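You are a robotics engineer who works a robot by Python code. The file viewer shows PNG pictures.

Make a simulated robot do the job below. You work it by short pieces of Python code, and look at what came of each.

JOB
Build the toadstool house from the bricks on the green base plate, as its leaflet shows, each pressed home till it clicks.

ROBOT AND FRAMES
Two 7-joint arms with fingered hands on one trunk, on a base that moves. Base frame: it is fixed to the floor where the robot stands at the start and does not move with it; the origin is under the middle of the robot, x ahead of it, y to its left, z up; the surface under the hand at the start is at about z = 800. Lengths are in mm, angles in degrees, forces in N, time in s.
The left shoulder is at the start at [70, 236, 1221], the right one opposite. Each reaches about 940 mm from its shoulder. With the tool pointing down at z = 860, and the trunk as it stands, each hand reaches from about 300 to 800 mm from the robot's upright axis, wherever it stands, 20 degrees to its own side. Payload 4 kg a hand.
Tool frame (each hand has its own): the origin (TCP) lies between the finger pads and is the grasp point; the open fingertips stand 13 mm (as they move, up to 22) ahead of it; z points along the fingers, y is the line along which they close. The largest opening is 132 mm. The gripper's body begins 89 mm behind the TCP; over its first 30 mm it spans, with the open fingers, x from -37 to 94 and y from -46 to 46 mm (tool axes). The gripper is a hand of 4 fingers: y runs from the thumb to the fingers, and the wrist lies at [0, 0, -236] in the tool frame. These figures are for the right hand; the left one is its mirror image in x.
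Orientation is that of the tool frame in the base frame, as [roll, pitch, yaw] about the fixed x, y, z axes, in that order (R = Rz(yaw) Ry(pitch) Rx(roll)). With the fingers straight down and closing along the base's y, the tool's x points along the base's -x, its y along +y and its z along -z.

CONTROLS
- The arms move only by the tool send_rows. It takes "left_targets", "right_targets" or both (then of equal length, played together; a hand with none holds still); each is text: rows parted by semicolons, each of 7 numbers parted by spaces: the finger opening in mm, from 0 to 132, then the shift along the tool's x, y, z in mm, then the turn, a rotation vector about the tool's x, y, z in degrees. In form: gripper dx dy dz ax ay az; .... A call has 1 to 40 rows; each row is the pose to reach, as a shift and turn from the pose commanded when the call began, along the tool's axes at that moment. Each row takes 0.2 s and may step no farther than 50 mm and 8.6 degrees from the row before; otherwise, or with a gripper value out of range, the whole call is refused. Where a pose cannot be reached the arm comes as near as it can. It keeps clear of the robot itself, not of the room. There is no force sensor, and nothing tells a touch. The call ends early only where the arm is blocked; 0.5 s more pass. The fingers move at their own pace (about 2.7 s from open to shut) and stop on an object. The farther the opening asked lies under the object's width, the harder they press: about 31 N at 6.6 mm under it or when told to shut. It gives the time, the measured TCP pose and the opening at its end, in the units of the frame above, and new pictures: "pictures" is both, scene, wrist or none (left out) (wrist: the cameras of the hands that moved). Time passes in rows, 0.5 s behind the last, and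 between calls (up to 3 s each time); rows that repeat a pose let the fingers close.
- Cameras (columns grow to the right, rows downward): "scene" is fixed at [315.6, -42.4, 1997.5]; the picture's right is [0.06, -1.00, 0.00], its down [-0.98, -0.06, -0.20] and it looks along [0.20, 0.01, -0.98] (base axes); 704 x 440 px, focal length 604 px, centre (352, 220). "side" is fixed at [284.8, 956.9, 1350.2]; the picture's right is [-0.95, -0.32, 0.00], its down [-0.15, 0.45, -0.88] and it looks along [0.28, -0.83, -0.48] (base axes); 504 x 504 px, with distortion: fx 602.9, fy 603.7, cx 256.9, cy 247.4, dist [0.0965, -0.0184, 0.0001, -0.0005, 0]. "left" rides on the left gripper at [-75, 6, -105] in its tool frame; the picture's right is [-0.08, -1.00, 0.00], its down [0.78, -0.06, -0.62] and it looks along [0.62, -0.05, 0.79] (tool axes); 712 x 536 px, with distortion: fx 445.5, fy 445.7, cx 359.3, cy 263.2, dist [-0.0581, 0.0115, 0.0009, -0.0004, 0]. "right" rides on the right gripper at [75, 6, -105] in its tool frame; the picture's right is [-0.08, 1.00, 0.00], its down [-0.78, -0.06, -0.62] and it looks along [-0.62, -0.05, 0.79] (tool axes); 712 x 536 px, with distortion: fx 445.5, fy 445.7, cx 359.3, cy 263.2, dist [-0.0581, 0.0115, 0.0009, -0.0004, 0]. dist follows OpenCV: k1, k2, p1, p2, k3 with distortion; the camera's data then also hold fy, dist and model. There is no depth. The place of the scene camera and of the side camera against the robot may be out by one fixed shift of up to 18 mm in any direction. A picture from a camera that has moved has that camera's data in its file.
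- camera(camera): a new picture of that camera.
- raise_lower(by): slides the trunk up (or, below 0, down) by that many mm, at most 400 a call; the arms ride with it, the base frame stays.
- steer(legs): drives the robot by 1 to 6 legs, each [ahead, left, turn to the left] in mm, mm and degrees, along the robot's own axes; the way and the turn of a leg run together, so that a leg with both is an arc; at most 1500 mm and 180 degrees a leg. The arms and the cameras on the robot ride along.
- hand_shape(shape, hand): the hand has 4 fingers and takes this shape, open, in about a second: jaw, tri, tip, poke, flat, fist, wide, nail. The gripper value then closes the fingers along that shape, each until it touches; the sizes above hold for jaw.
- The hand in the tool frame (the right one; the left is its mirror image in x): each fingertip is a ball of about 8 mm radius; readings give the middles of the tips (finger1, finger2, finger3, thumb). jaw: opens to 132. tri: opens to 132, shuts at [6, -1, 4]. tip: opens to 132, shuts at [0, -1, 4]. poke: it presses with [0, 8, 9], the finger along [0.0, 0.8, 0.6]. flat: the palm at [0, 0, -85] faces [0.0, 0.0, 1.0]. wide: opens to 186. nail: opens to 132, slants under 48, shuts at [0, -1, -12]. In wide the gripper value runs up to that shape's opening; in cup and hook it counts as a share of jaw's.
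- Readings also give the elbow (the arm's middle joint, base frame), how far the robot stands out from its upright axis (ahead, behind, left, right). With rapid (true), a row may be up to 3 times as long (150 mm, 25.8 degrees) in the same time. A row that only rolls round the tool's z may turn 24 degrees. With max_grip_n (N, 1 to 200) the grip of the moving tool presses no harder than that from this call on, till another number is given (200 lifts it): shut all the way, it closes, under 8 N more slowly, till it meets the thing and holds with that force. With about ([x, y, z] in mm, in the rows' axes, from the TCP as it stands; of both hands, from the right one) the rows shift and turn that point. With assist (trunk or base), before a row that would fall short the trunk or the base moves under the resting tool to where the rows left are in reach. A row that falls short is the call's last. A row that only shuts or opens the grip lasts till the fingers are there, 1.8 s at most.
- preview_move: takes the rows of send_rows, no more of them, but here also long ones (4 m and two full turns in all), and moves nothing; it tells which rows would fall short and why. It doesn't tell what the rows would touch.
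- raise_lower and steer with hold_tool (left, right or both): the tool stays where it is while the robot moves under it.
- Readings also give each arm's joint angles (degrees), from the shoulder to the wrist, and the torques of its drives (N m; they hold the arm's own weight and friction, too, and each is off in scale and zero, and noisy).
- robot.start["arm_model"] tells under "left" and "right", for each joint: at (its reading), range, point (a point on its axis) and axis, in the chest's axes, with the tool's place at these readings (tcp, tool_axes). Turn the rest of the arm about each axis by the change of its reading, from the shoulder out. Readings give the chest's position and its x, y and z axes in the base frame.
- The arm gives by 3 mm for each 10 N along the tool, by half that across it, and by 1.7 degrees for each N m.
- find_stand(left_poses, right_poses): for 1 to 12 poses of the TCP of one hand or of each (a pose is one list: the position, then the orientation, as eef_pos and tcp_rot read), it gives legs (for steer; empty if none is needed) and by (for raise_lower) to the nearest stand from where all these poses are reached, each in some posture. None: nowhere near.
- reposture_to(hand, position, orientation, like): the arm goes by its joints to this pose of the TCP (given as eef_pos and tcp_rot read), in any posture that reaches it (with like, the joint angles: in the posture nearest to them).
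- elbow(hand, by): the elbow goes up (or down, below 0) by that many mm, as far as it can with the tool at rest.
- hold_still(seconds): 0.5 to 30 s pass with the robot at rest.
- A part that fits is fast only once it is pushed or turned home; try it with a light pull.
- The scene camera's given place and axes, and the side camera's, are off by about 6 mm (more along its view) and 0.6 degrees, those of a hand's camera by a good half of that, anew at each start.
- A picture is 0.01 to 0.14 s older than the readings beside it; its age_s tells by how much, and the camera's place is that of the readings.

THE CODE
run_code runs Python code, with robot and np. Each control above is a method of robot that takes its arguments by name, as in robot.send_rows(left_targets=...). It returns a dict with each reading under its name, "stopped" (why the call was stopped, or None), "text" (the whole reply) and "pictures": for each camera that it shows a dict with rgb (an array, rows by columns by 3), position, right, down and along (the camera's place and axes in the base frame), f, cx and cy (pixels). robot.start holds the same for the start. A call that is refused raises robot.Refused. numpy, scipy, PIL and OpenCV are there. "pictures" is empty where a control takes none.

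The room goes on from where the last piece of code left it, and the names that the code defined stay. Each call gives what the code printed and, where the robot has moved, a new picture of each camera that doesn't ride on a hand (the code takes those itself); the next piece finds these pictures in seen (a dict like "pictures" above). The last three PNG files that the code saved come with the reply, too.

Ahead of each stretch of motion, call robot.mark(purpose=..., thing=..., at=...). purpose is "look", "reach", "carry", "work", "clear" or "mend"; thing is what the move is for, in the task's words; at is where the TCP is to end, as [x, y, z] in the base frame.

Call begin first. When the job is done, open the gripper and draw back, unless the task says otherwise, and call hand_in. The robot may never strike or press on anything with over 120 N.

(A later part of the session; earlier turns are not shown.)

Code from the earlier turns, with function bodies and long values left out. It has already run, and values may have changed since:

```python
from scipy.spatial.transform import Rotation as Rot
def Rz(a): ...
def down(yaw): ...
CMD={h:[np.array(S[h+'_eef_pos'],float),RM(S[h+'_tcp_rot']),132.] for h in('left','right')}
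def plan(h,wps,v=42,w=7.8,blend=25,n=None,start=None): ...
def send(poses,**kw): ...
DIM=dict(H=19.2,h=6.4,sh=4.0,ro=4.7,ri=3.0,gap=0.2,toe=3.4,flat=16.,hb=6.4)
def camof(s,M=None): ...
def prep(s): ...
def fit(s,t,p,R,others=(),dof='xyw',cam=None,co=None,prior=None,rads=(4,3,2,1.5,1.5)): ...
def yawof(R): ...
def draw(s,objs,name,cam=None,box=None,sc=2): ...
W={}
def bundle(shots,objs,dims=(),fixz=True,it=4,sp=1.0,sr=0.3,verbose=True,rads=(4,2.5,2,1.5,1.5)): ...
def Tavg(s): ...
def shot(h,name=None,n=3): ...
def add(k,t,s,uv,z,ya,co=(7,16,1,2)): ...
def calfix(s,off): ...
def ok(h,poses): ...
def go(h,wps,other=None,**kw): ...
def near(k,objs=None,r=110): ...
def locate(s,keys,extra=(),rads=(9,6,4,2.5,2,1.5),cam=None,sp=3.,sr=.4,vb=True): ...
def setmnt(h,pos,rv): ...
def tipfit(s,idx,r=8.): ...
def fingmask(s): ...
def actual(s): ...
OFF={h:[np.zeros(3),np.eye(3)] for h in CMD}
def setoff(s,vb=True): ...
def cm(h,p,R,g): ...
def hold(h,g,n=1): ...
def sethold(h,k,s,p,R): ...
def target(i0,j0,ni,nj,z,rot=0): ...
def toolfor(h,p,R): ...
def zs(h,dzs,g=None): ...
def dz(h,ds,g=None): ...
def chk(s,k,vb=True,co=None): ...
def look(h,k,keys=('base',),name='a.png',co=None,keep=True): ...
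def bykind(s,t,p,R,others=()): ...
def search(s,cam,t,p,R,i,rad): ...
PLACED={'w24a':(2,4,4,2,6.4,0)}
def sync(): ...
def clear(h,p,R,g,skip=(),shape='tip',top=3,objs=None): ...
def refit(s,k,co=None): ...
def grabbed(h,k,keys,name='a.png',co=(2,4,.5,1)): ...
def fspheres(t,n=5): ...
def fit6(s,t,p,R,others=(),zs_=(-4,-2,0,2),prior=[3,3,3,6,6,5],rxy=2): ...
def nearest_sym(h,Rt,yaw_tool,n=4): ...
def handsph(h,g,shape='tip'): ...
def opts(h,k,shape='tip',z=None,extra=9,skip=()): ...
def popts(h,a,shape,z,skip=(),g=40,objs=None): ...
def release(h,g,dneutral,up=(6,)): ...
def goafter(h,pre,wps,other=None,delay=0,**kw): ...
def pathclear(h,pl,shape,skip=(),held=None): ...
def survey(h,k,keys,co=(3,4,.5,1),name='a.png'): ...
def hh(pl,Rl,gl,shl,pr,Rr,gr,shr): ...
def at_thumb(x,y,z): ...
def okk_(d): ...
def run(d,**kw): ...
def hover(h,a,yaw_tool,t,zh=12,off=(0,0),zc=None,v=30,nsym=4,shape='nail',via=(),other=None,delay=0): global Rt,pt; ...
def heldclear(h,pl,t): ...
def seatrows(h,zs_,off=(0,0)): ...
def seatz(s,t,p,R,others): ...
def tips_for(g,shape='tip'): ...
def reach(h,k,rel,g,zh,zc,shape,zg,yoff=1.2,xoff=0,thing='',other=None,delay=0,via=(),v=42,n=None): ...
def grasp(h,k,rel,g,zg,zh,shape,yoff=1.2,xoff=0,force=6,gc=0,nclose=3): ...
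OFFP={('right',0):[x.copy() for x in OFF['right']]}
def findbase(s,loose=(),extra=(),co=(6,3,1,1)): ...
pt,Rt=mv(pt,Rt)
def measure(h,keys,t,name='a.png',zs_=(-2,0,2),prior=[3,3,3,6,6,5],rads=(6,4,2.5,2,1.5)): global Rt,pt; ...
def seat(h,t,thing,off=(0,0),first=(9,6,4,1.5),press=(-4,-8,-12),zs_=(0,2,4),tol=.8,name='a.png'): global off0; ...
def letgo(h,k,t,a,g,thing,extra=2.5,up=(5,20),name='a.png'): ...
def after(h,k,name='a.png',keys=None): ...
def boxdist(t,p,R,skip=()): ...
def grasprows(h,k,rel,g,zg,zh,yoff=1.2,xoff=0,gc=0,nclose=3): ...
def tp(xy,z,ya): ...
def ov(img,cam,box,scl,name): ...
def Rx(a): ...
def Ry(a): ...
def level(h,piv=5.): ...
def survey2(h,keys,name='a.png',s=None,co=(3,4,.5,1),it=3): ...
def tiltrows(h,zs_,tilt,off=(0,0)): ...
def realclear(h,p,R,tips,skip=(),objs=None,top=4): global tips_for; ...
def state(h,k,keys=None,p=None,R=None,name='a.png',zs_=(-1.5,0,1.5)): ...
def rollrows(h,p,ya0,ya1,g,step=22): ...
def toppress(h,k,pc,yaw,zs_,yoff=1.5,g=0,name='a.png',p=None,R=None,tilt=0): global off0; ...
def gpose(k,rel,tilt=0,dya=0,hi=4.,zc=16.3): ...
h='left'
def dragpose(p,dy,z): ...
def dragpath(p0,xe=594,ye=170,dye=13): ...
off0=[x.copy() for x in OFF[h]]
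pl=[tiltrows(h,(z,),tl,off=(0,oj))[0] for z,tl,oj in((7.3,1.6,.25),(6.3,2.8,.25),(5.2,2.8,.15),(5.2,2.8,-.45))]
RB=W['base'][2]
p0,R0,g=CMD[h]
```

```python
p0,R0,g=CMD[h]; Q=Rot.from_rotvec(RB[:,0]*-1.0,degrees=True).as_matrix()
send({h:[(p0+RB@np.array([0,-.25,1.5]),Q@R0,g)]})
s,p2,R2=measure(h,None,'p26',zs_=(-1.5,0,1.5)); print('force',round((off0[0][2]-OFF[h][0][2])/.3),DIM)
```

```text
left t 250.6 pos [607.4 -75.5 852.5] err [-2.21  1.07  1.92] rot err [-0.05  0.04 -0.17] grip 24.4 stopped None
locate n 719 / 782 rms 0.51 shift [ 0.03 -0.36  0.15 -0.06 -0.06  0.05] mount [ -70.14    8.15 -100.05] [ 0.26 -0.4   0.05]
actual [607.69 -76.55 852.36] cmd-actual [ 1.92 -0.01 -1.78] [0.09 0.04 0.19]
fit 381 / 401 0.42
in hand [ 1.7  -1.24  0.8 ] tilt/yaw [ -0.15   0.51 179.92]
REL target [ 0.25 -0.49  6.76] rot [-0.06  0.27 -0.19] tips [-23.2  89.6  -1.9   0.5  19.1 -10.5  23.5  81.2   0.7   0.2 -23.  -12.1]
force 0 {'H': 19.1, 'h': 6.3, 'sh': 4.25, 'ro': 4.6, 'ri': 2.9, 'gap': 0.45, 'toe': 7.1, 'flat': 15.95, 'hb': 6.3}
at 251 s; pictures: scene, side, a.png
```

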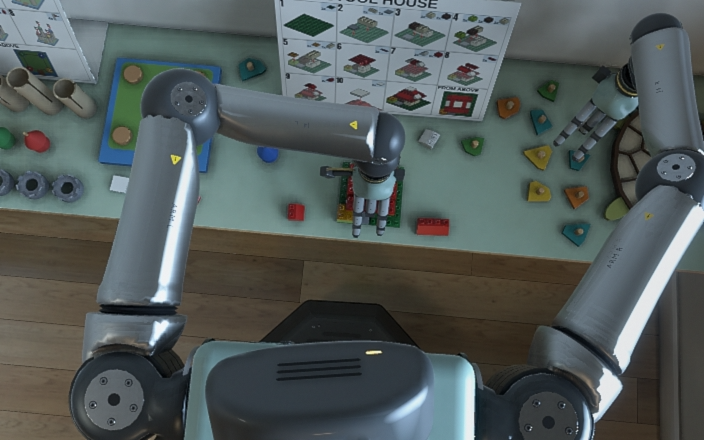

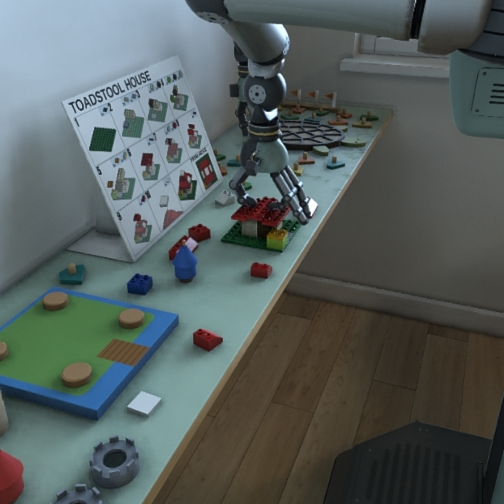

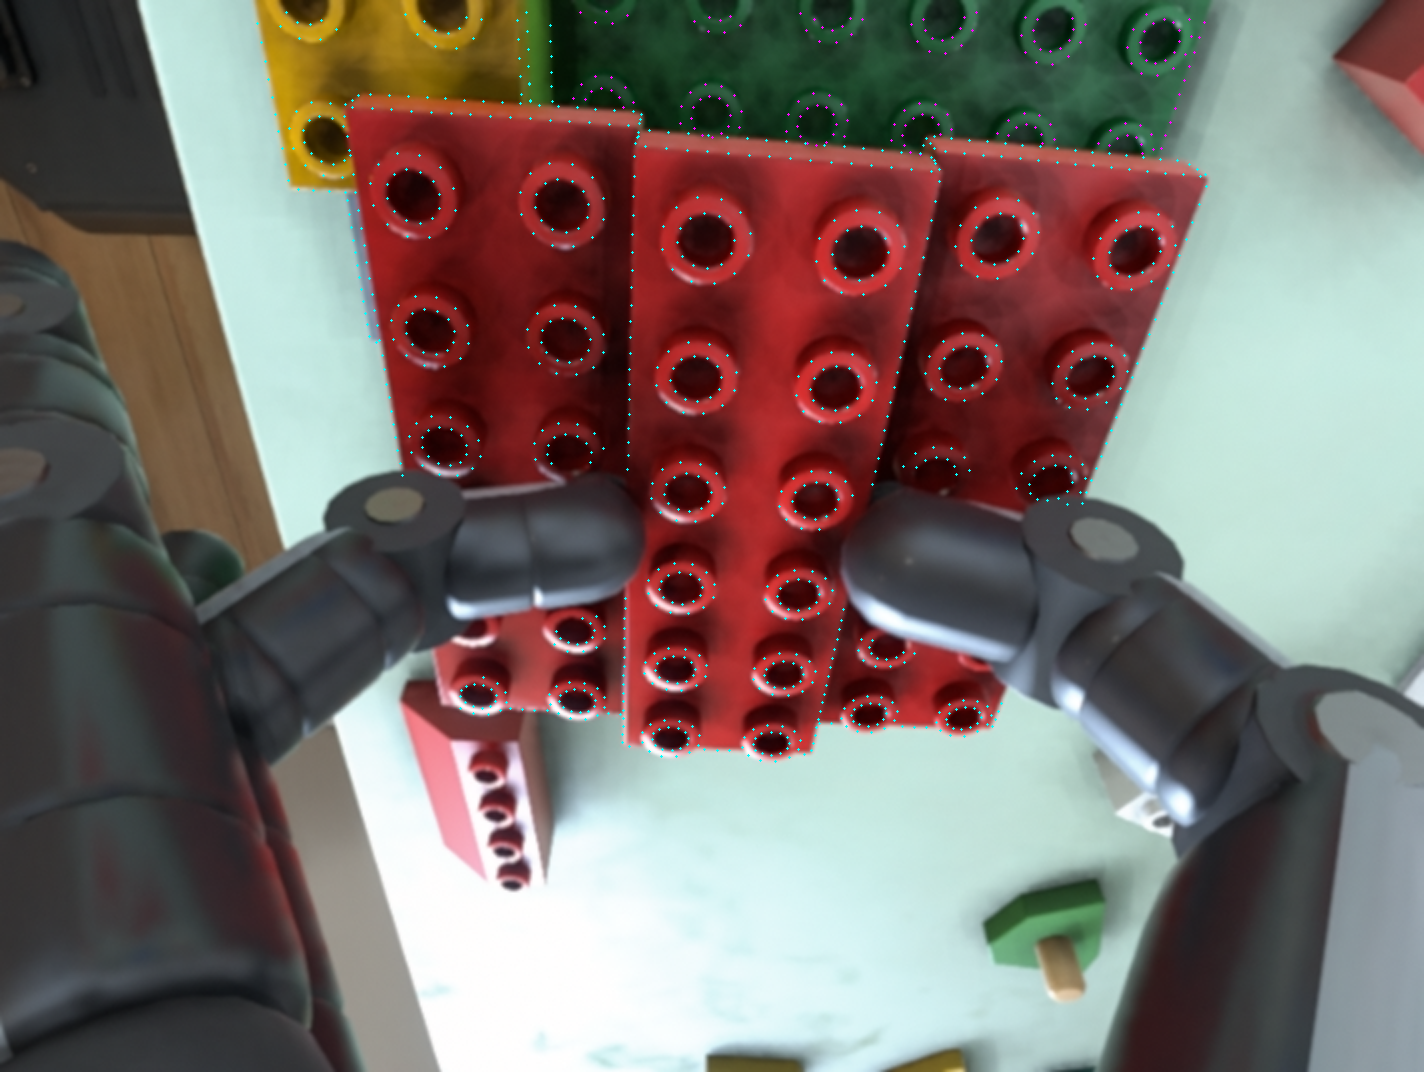

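```python
p0,R0,g=CMD[h]
send({h:[(p0+RB@np.array([-.1,.35,.8]),Rz(.12)@R0,g)]})
s,p2,R2=measure(h,None,'p26',zs_=(-1.5,0,1.5))
```

```text
left t 251.1 pos [608.4 -75.8 852.7] err [-1.56  0.68  1.32] rot err [-0.05  0.04 -0.29] grip 24.8 stopped None
locate n 759 / 830 rms 0.51 shift [ 0.01 -0.26  0.81 -0.02  0.04  0.03] mount [ -70.24    8.18 -100.71] [ 0.16 -0.44  0.07]
actual [608.1  -75.8  852.55] cmd-actual [ 1.86 -0.68 -1.17] [ 0.13 -0.06  0.33]
fit 376 / 401 0.42
in hand [ 1.69 -1.26  0.82] tilt/yaw [ -0.1    0.53 179.93]
REL target [-0.52 -0.08  6.93] rot [-0.13  0.25 -0.2 ] tips [-23.2  89.6  -1.9   0.5  19.1 -10.5  23.5  81.2   0.7   0.2 -23.  -12.1]
at 251 s; pictures: scene, side, a.png
```

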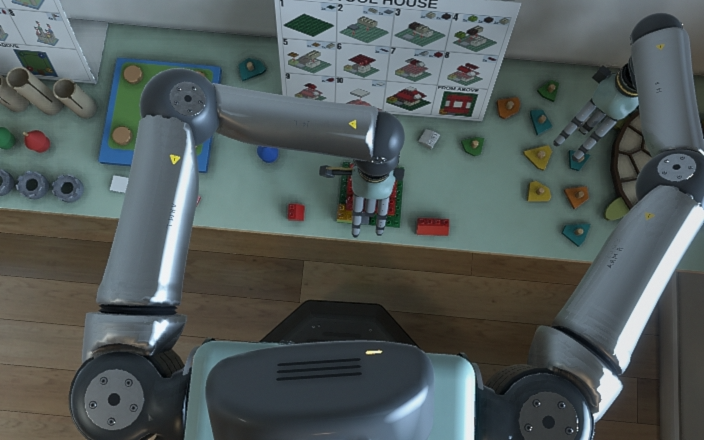

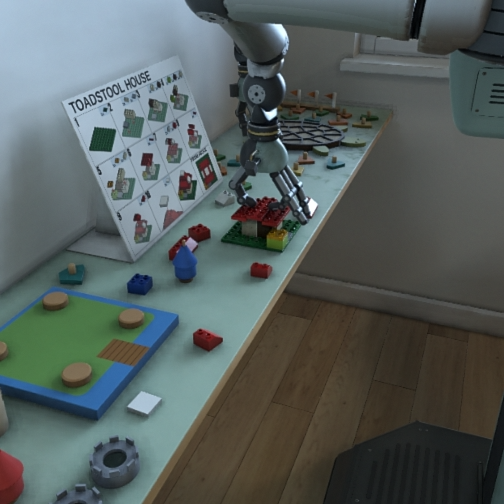

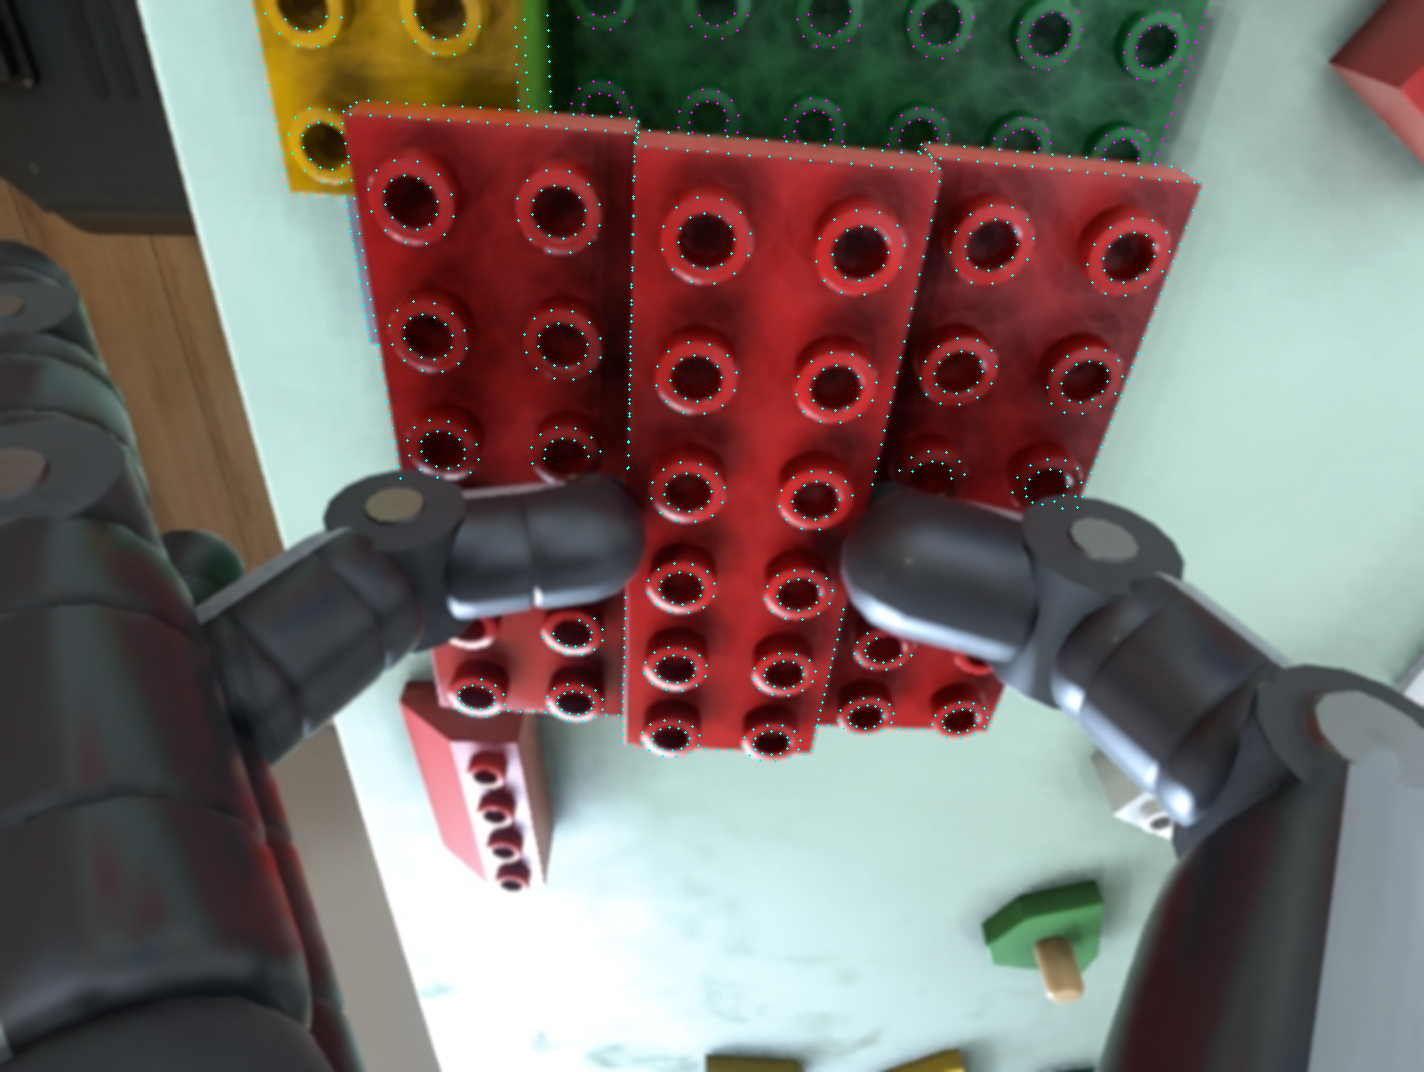

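```python
W['p1']=['p26',pt.copy(),Rt.copy()]; PLACED['p1']=(1,3,6,2,44.8,0); sync()
p0,R0,g=CMD[h]
send({h:[(p0,R0,30),(p0+[0,0,3],R0,30),(p0+[0,0,9],R0,30)]})
s,p2,R2=state(h,'p1',zs_=(0,1.5,3,4.5,6))
```

```text
left t 252.8 pos [608.3 -77.3 862. ] err [-1.66 -0.82  1.62] rot err [-0.15 -0.06 -0.29] grip 30.3 stopped None
locate n 813 / 863 rms 0.60 shift [-0.13  0.65  0.06 -0.09  0.08  0.01] mount [-71.14   8.35 -99.96] [ 0.13 -0.37  0.09]
actual [608.59 -75.82 862.18] cmd-actual [ 1.37 -0.66 -1.8 ] [ 0.2  -0.01  0.31]
p1 n 401 0.44 REL [ 0.02 -0.17  4.15] rot [-2.64 -0.25 -0.11] tips [-22.6 100.8 -11.5  -0.1  22.6 -11.2  23.4 103.1 -11.4   0.2 -24.9 -13.8]
at 253 s; pictures: scene, side, a.png
```

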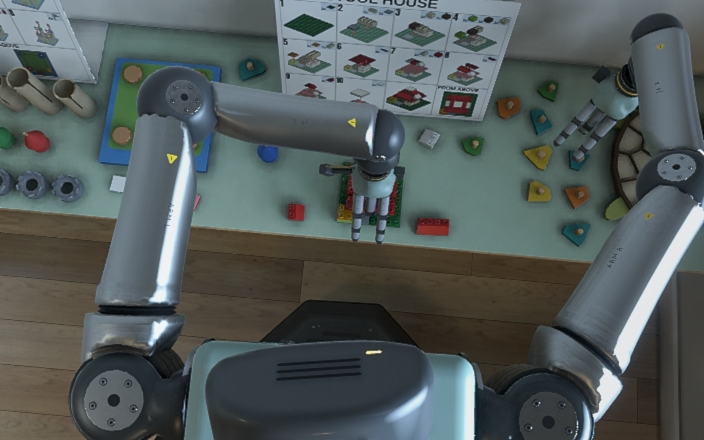

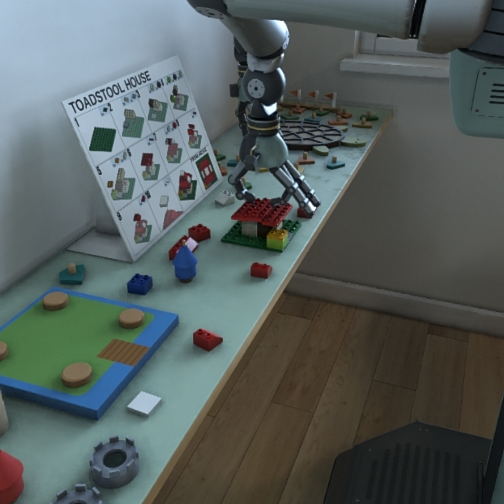

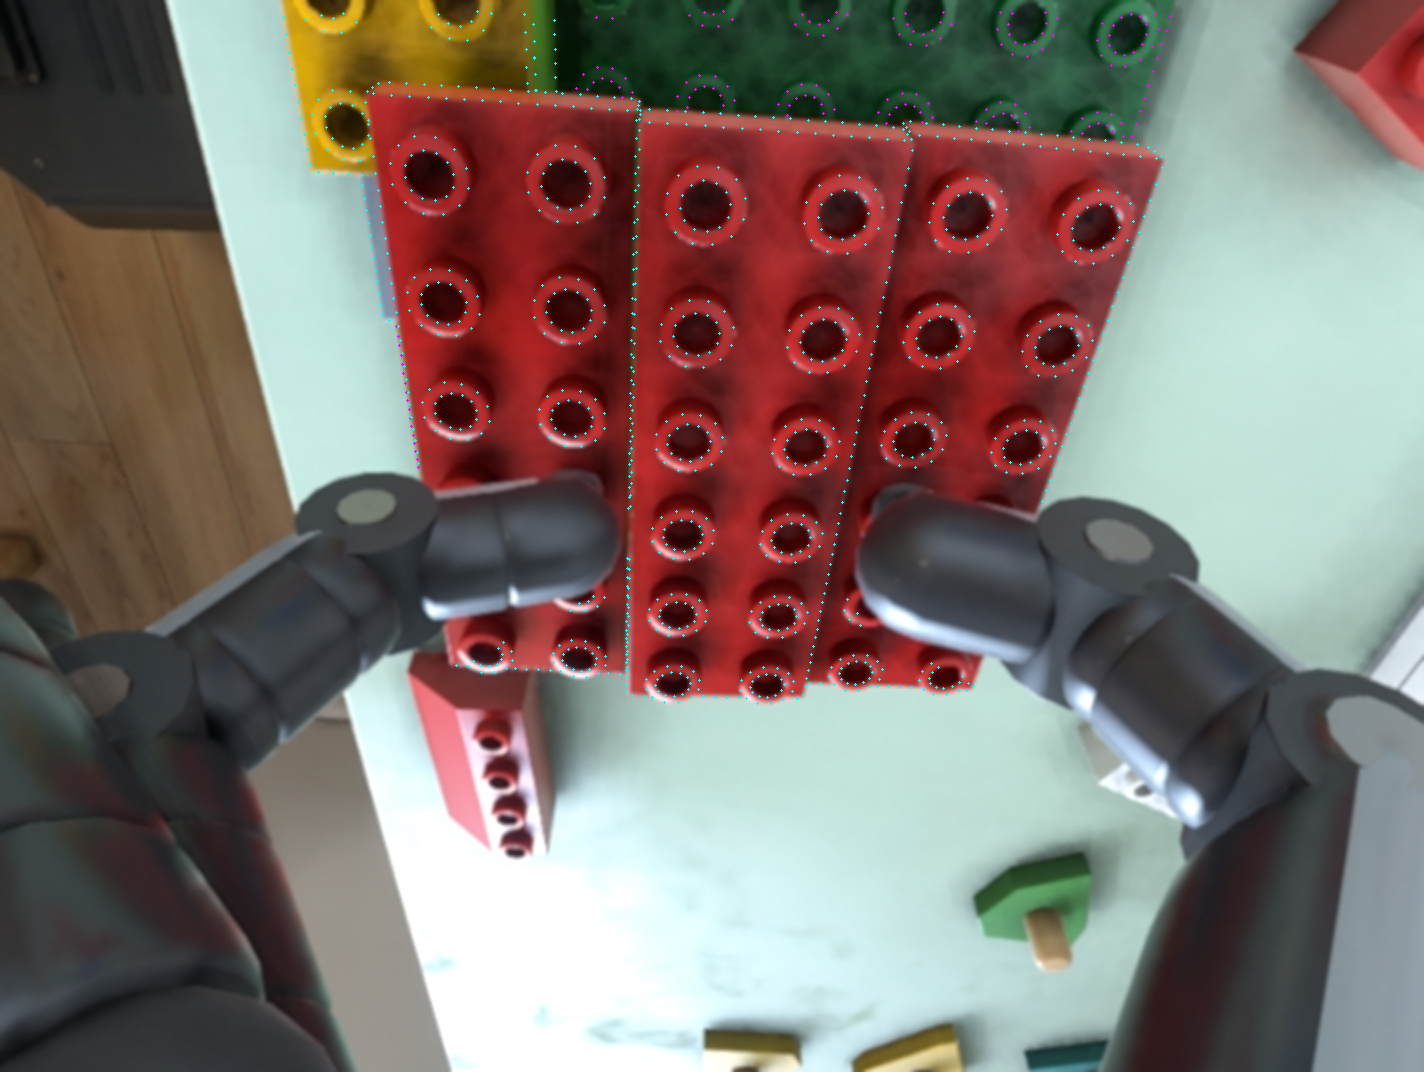

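```python
pc=target(1,3,6,2,44.8)[0]; yb=yawof(W['base'][2])
robot.mark(purpose='work',thing='press the third red plate home',at=[float(v) for v in pc+[0,0,5]])
Rh=down(yb+180); pq=pc+Rh@np.array([0,2.2,0]); off0=[x.copy() for x in OFF[h]]
q=cm(h,np.r_[pq[:2],862],Rh,15); pl=[q,(q[0],q[1],0)]+[cm(h,np.r_[pq[:2],z],Rh,0) for z in(858.5,855,851,846.5,842,839)]
run({h:pl},max_grip_n=9)
s,p2,R2=state(h,'p1',zs_=(0,1.5,3)); print('force',round((off0[0][2]-OFF[h][0][2])/.3)); seatz(s,*W['p1'],near('p1'))
```

```text
left t 255.9 pos [608.  -78.5 848.4] err [-0.55  0.15 11.2 ] rot err [-0.31 -0.29  0.2 ] grip 1.3 stopped None
locate n 669 / 735 rms 0.56 shift [-0.46  0.92  0.36 -0.03 -0.02 -0.04] mount [ -71.41    8.68 -100.27] [ 0.22 -0.43  0.14]
actual [607.68 -78.54 849.2 ] cmd-actual [  0.87  -0.12 -12.  ] [ 0.28  0.31 -0.12]
p1 n 277 0.49 REL [ 0.23 -0.1  -0.22] rot [-0.37 -0.35 -0.24] tips [-22.9  85.3   1.1   0.    3.7 -14.1  23.1  83.9   2.   -0.1  -8.2 -14.5]
force 34
z: dz 0.07 tilt [0. 0.] rms 0.59 n 274 | zuv: dz 0.09 tilt [ 0.07 -0.07] rms 0.60 n 276
at 256 s; pictures: scene, side, a.png
```

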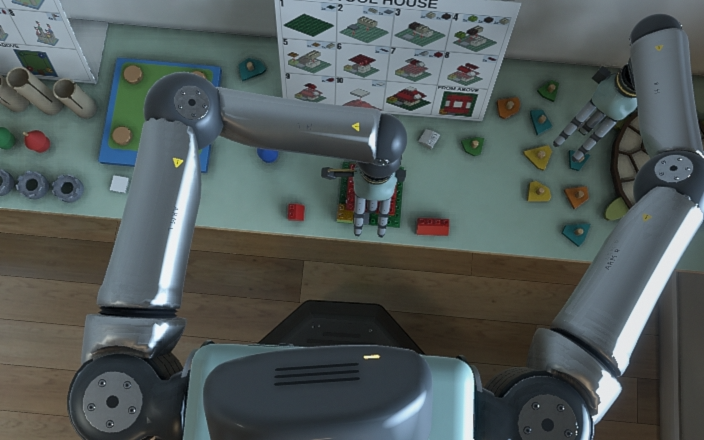

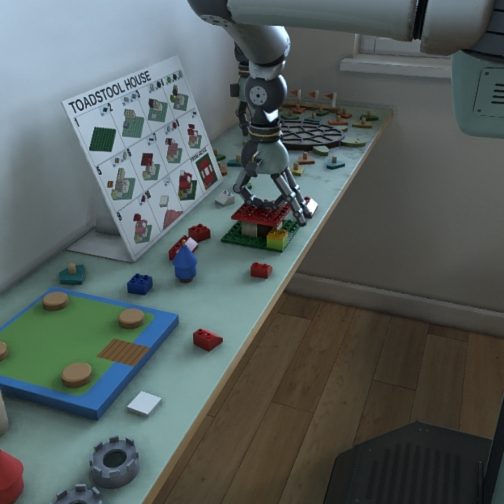

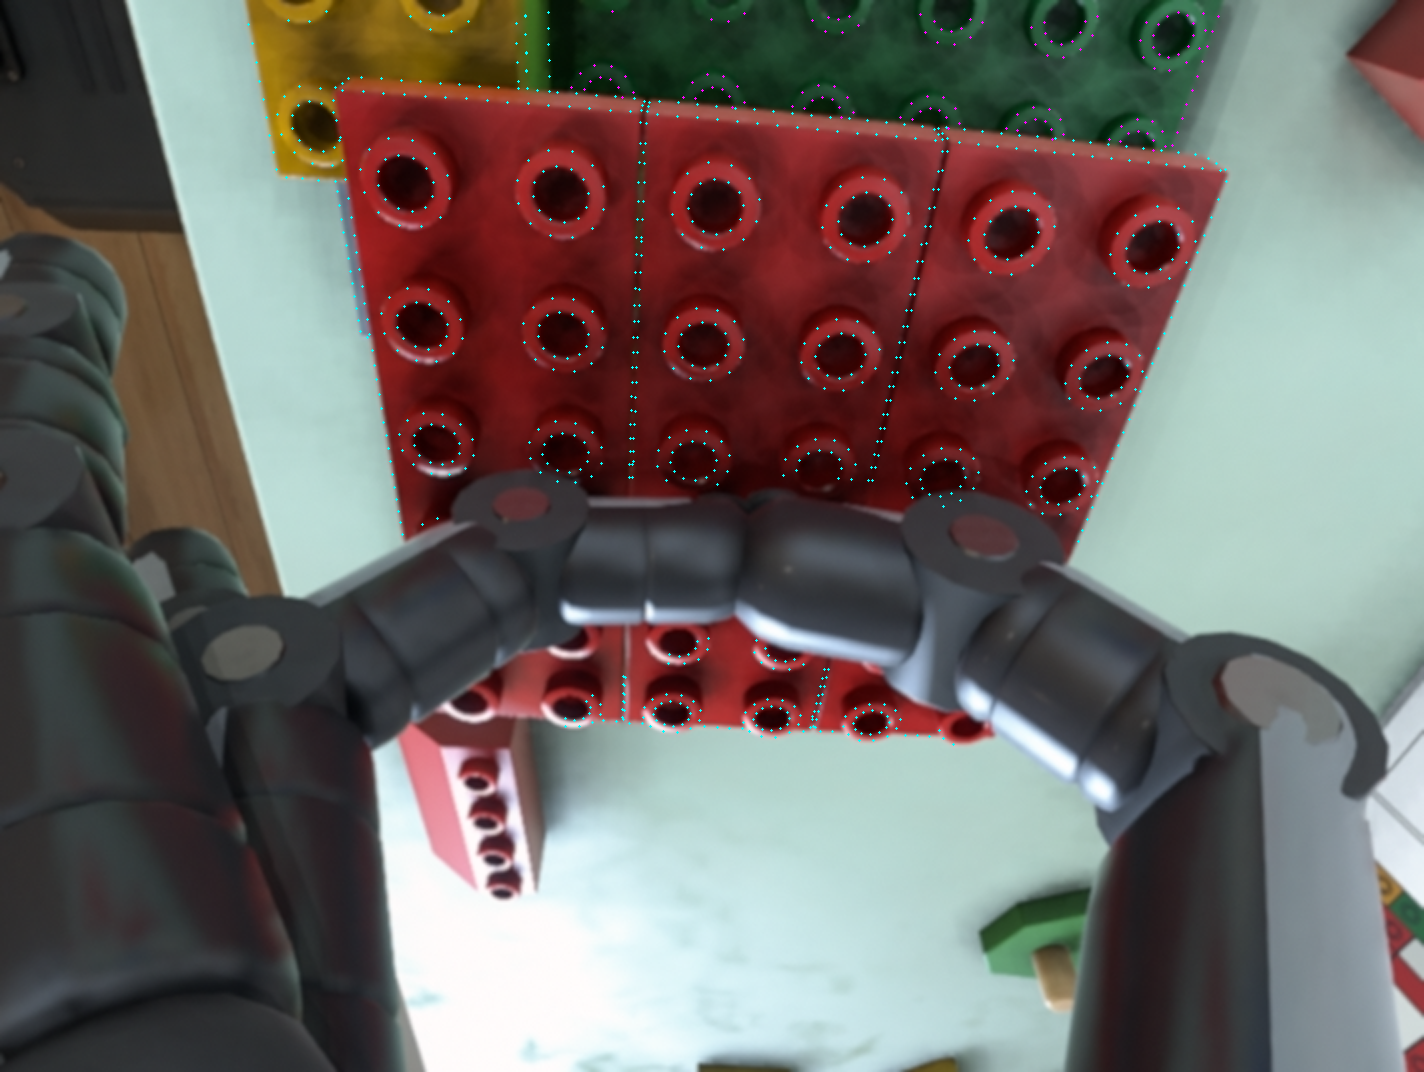

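```python
OFF[h]=[x.copy() for x in off0]; OFFP[('left',90)]=[x.copy() for x in off0]
p0,R0,g=CMD[h]
pL=[(p0+[0,0,11],R0,0),(p0+[0,0,24],R0,10),(p0+[3,2,44],R0,30),(p0+[8,6,54],R0,41)]
pg,Rg=gpose('ws2',270,-3,-4,zc=17); print(pg,clear('right',pg,Rg,42,skip=['ws2'],shape='tip'))
pR=[cm('right',pg+[0,0,z],Rg,42) for z in(21,9,2,0)]; pR+=[(pR[-1][0],pR[-1][1],20)]*2
robot.mark(purpose='reach',thing='first white slope (right hand); the left hand draws back from the roof plates',at=[float(v) for v in pg])
run({'left':pL,'right':pR},max_grip_n=200)
s,p2,R2=state('left','p1')
for k in('p1','p2','p3'): seatz(s,*W[k],near(k))
def ingrip(h,k,pg,Rg,name='b.png'):
    t,p,R=W[k]; s=shot(h); prep(s); s['cam']=camof(s); pa,Ra=s['T']
    p2,R2,inf=fit6(s,t,pa+Ra@(Rg.T@(p-pg)),Ra@Rg.T@R,zs_=(-1.5,0,1.5),rxy=3); print(inf['n'],inf['rms'],p2); sethold(h,k,s,p2,R2); print(s['tips'].ravel())
    if name: draw(s,[[t,p2,R2]],name,cam=s['cam'])
    return s
s=ingrip('right','ws2',pg,Rg)
opts('left','r22','nail')
```

```text
[ 783.99 -519.58  821.45] [(7.6, 'knob', 'f1'), (8.3, 'puz', 'f1'), (8.8, 'knob', 'f3')]
left t 259.3 pos [614.4 -72.4 892.1] err [-2.15  0.25  0.9 ] rot err [0.1 0.  0.1] grip 40.2 stopped None
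right t 259.3 pos [ 784.2 -520.5  820.8] err [ 0.37 -1.35  1.7 ] rot err [-0.21 -0.06  0.13] grip 28.2 stopped None
locate n 942 / 978 rms 0.55 shift [-0.05  0.86  0.02 -0.15  0.03 -0.06] mount [-71.36   8.27 -99.92] [ 0.18 -0.31  0.16]
actual [614.34 -72.02 892.14] cmd-actual [ 2.21 -0.63 -0.94] [ 0.03 -0.03 -0.06]
p1 n 417 0.47 REL [ 0.29 -0.13 -0.4 ] rot [-0.38 -0.35 -0.15] tips [-23.6 102.1 -11.7   0.4  27.8 -10.9  23.7  97.2  -6.8  -0.4 -30.5 -13.3]
z: dz 0.08 tilt [0. 0.] rms 0.57 n 419 | zuv: dz 0.08 tilt [0.25 0.02] rms 0.55 n 419
z: dz 0.03 tilt [0. 0.] rms 0.67 n 315 | zuv: dz 0.02 tilt [ 0.52 -0.08] rms 0.63 n 316
z: dz -0.00 tilt [0. 0.] rms 0.49 n 375 | zuv: dz -0.05 tilt [-0.35  0.06] rms 0.45 n 373
124 0.5 [ 786.71 -515.73  801.8 ]
in hand [-4.98 -0.27 19.24] tilt/yaw [ 0.61  3.28 92.57]
[ 22.5  78.8   3.3   0.2  21.3   4.1 -23.3  81.5   2.3   0.1 -22.    3.4]
r22 left nail rel 0 yaw 240 [(-11.0, 'leaflet', 'f1'), (18.2, 'rs4a', 'th'), (20.0, 'base', 'th')]
r22 left nail rel 90 yaw -30 [(-8.9, 'rs4a', 'f1'), (0.8, 'leaflet', 'f3'), (20.9, 'p3', 'th')]
r22 left nail rel 180 yaw 60 [(8.1, 'base', 'f1'), (9.8, 'p3', 'f1'), (19.9, 'rs4a', 'f2')]
r22 left nail rel 270 yaw 150 [(-9.7, 'p3', 'f3'), (-6.4, 'base', 'f3'), (0.6, 'w24b', 'f3')]
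at 259 s; pictures: scene, side, a.png, b.png
```

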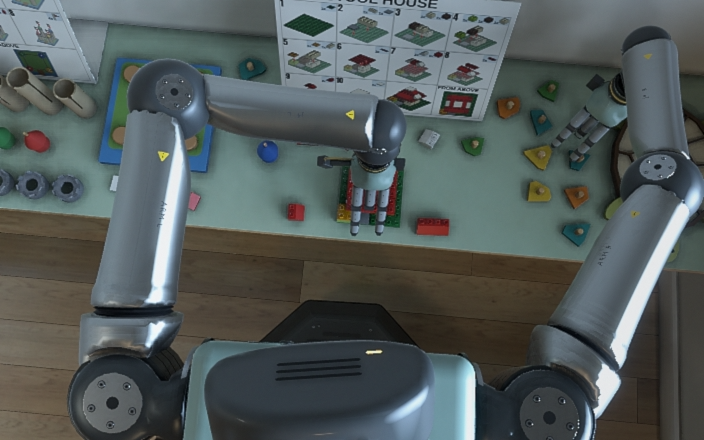

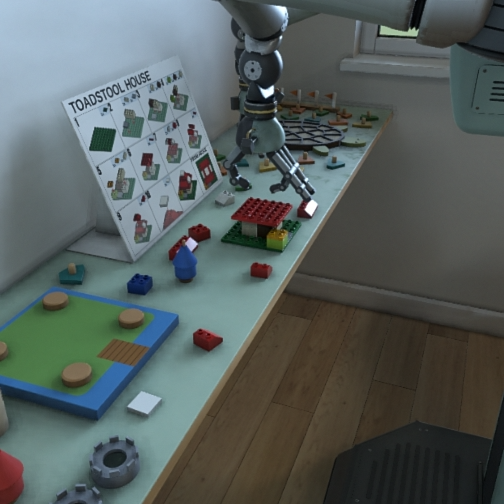

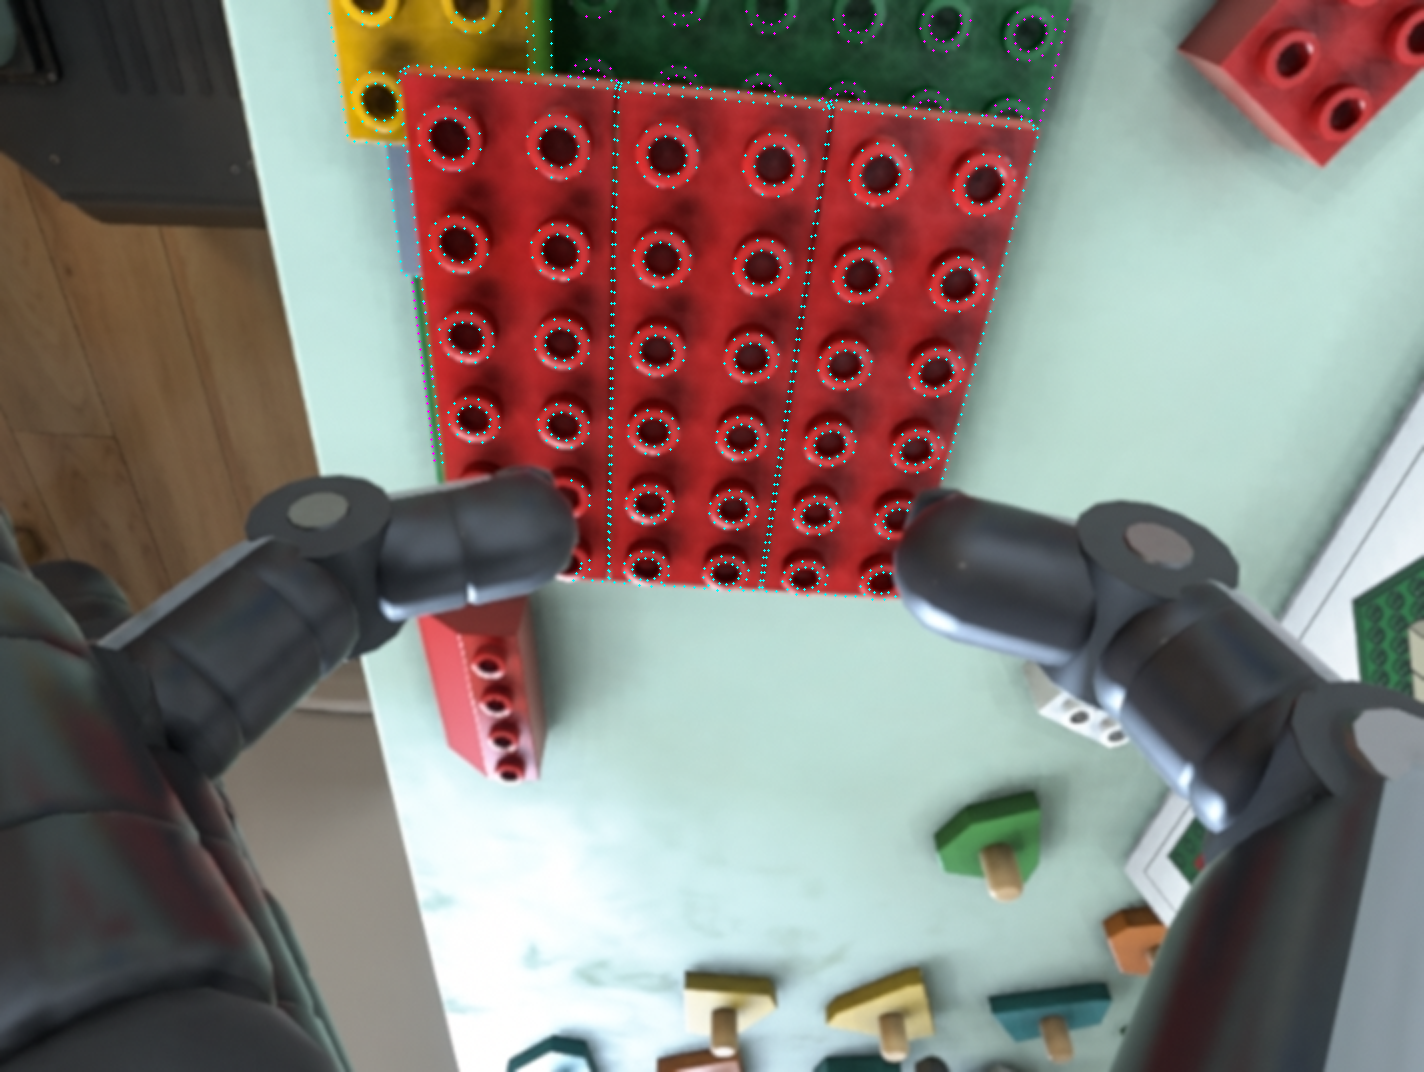

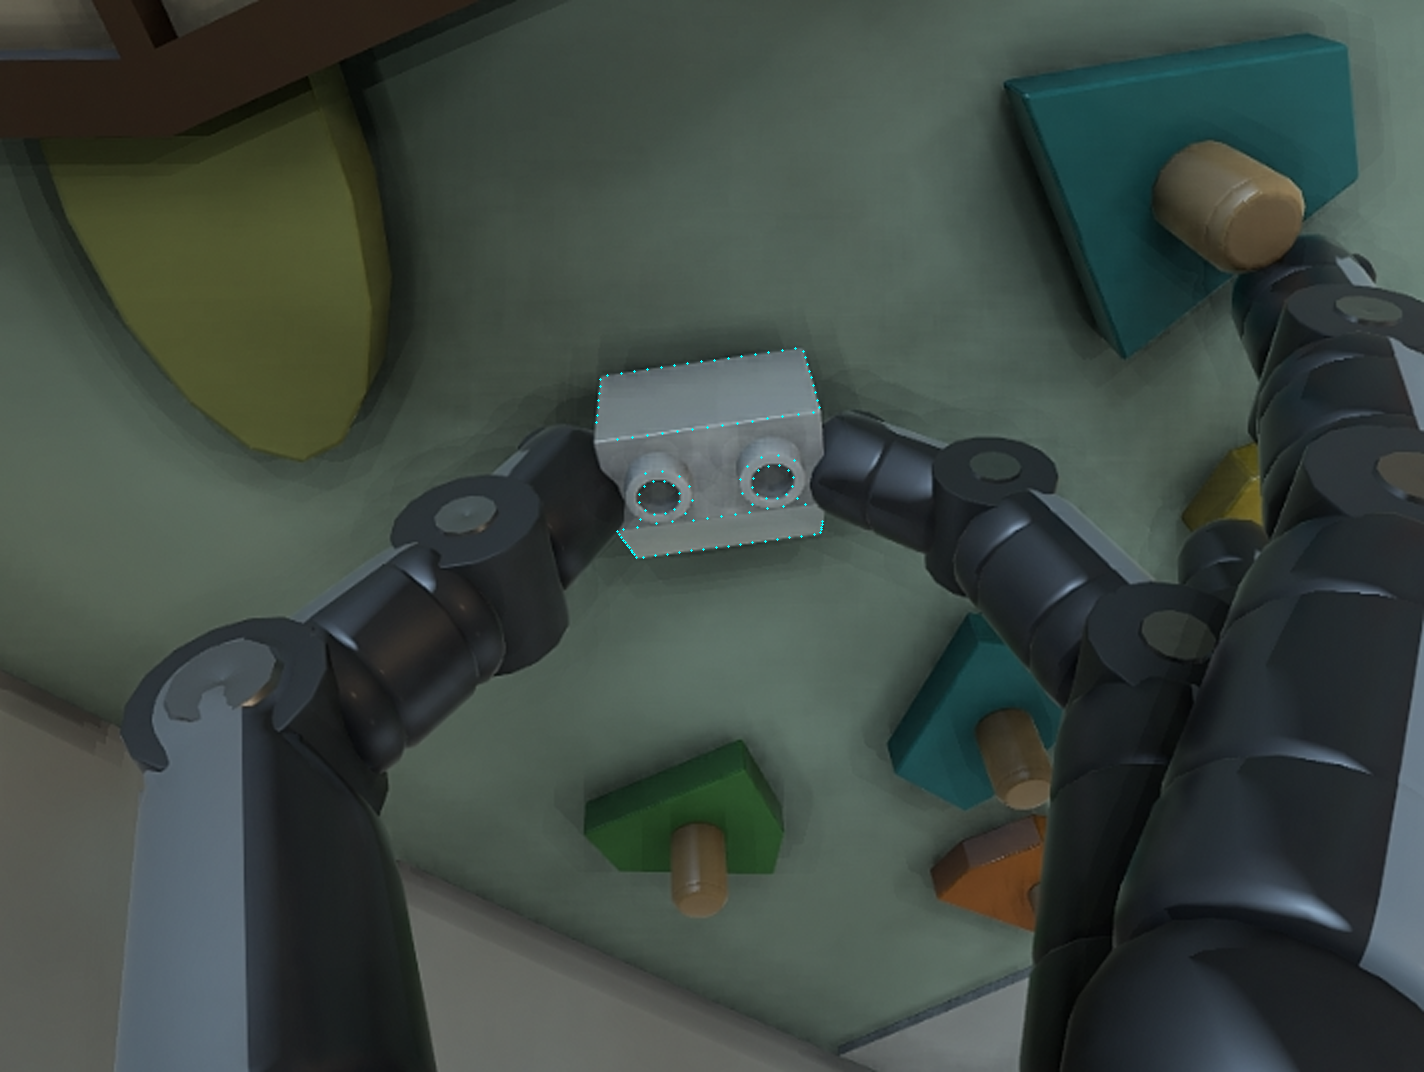

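```python
W.pop('ws2'); OFF['left']=[np.array([1.6,-.3,-1.]),np.eye(3)]
d=reach('left','r22',180,41,42,888,'nail',13,thing='red 2x2 brick',via=[(np.array([690,-25,893.]),down(66),41)],v=34)
p0,R0,g=CMD['right']
pR=plan('right',[(p0+[0,0,62],R0,g),(np.array([715,-400,900.]),down(68)@Rx(-3),g),(np.array([632,-262,905.]),down(85)@Rx(-3),g)],blend=22); pathclear('right',pR,'tip')
d['right']=pR
robot.mark(purpose='reach',thing='red 2x2 brick (left hand); the right hand brings the white slope near',at=[float(W['r22'][1][0]),float(W['r22'][1][1]),813.])
run(d)
sL=survey2('left',['r22'],name='b.png')
```

```text
grasp yaw 60 clear [(8.3, 'base', 'f1'), (10.4, 'p3', 'f1'), (19.8, 'rs4a', 'f2')]
path clearance (16.6, 'p3', 'f1', array([721., -19., 841.]))
path clearance (22.1, 'knob', 'f1', array([ 784., -519.,  840.]))
left t 262.5 pos [720.2 -19.4 841.5] err [-1.28 -0.08  0.5 ] rot err [-0.09  0.05  0.05] grip 40.5 stopped None
right t 262.5 pos [ 631.9 -261.6  906.8] err [-0.1  0.4  1.8] rot err [ 0.19 -0.12 -0.1 ] grip 28.3 stopped None
locate n 174 / 185 rms 0.38 shift [ 0.01  0.03 -0.02 -0.01  0.01  0.  ] mount [ -70.82    8.24 -100.23] [ 0.21 -0.41  0.11]
actual [720.64 -19.46 842.09] cmd-actual [ 0.84  0.15 -1.09] [ 0.08 -0.11  0.04]
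r22 [721.4 -19.8 800. ] -120.4 moved [ 0.44 -0.23]
at 263 s; pictures: scene, side, b.png
```

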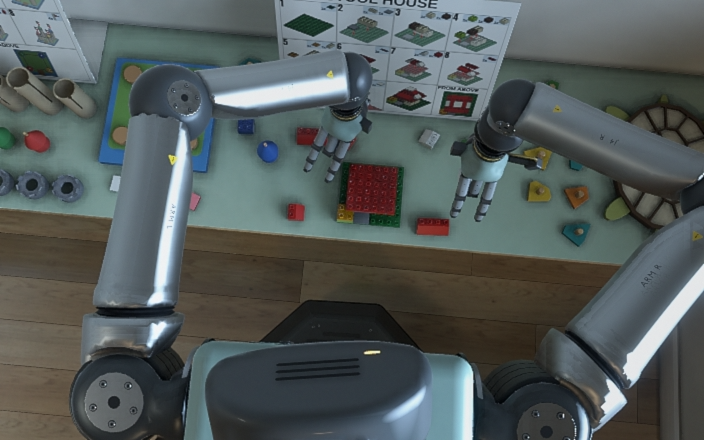

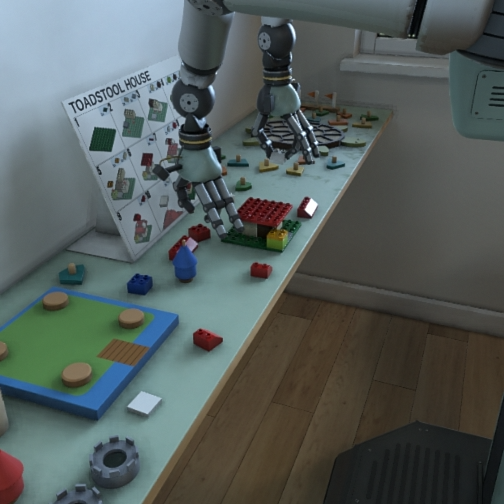

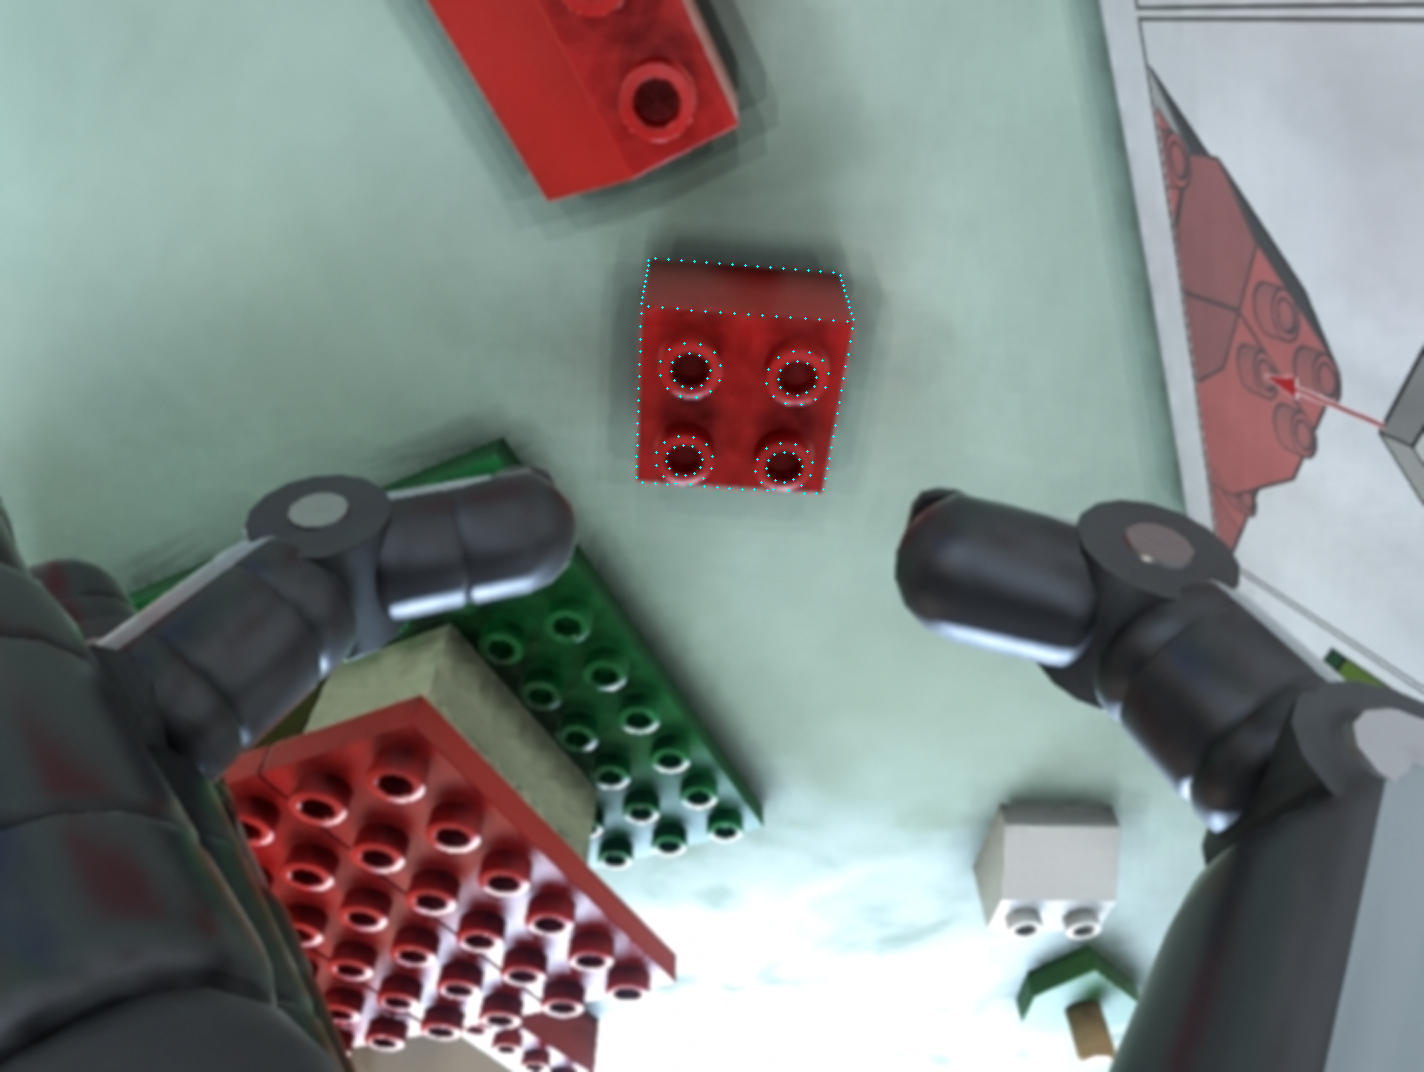

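```python
h='left'; t,p,R=W['r22']; Rg=down(yawof(R)+180); pg=p+Rg@np.array([0,1.2,0])+[0,0,13]
grasp(h,'r22',180,41,13,42,'nail',yoff=1.2,force=6,gc=0,nclose=3)
s=ingrip(h,'r22',pg,Rg)
```

```text
left t 265.3 pos [720.2 -20.3 813.8] err [-0.96 -1.21  1.89] rot err [ 0.13 -0.13  0.19] grip 24.4 stopped None
145 0.43 [721.76 -20.99 799.51]
in hand [-0.07 -1.94 13.94] tilt/yaw [  -0.09   -0.11 -179.89]
[-22.8  91.4  -2.8   0.4  19.  -11.5  22.7  91.1  -2.    0.4 -23.8 -12.7]
at 265 s; pictures: scene, side, b.png
```

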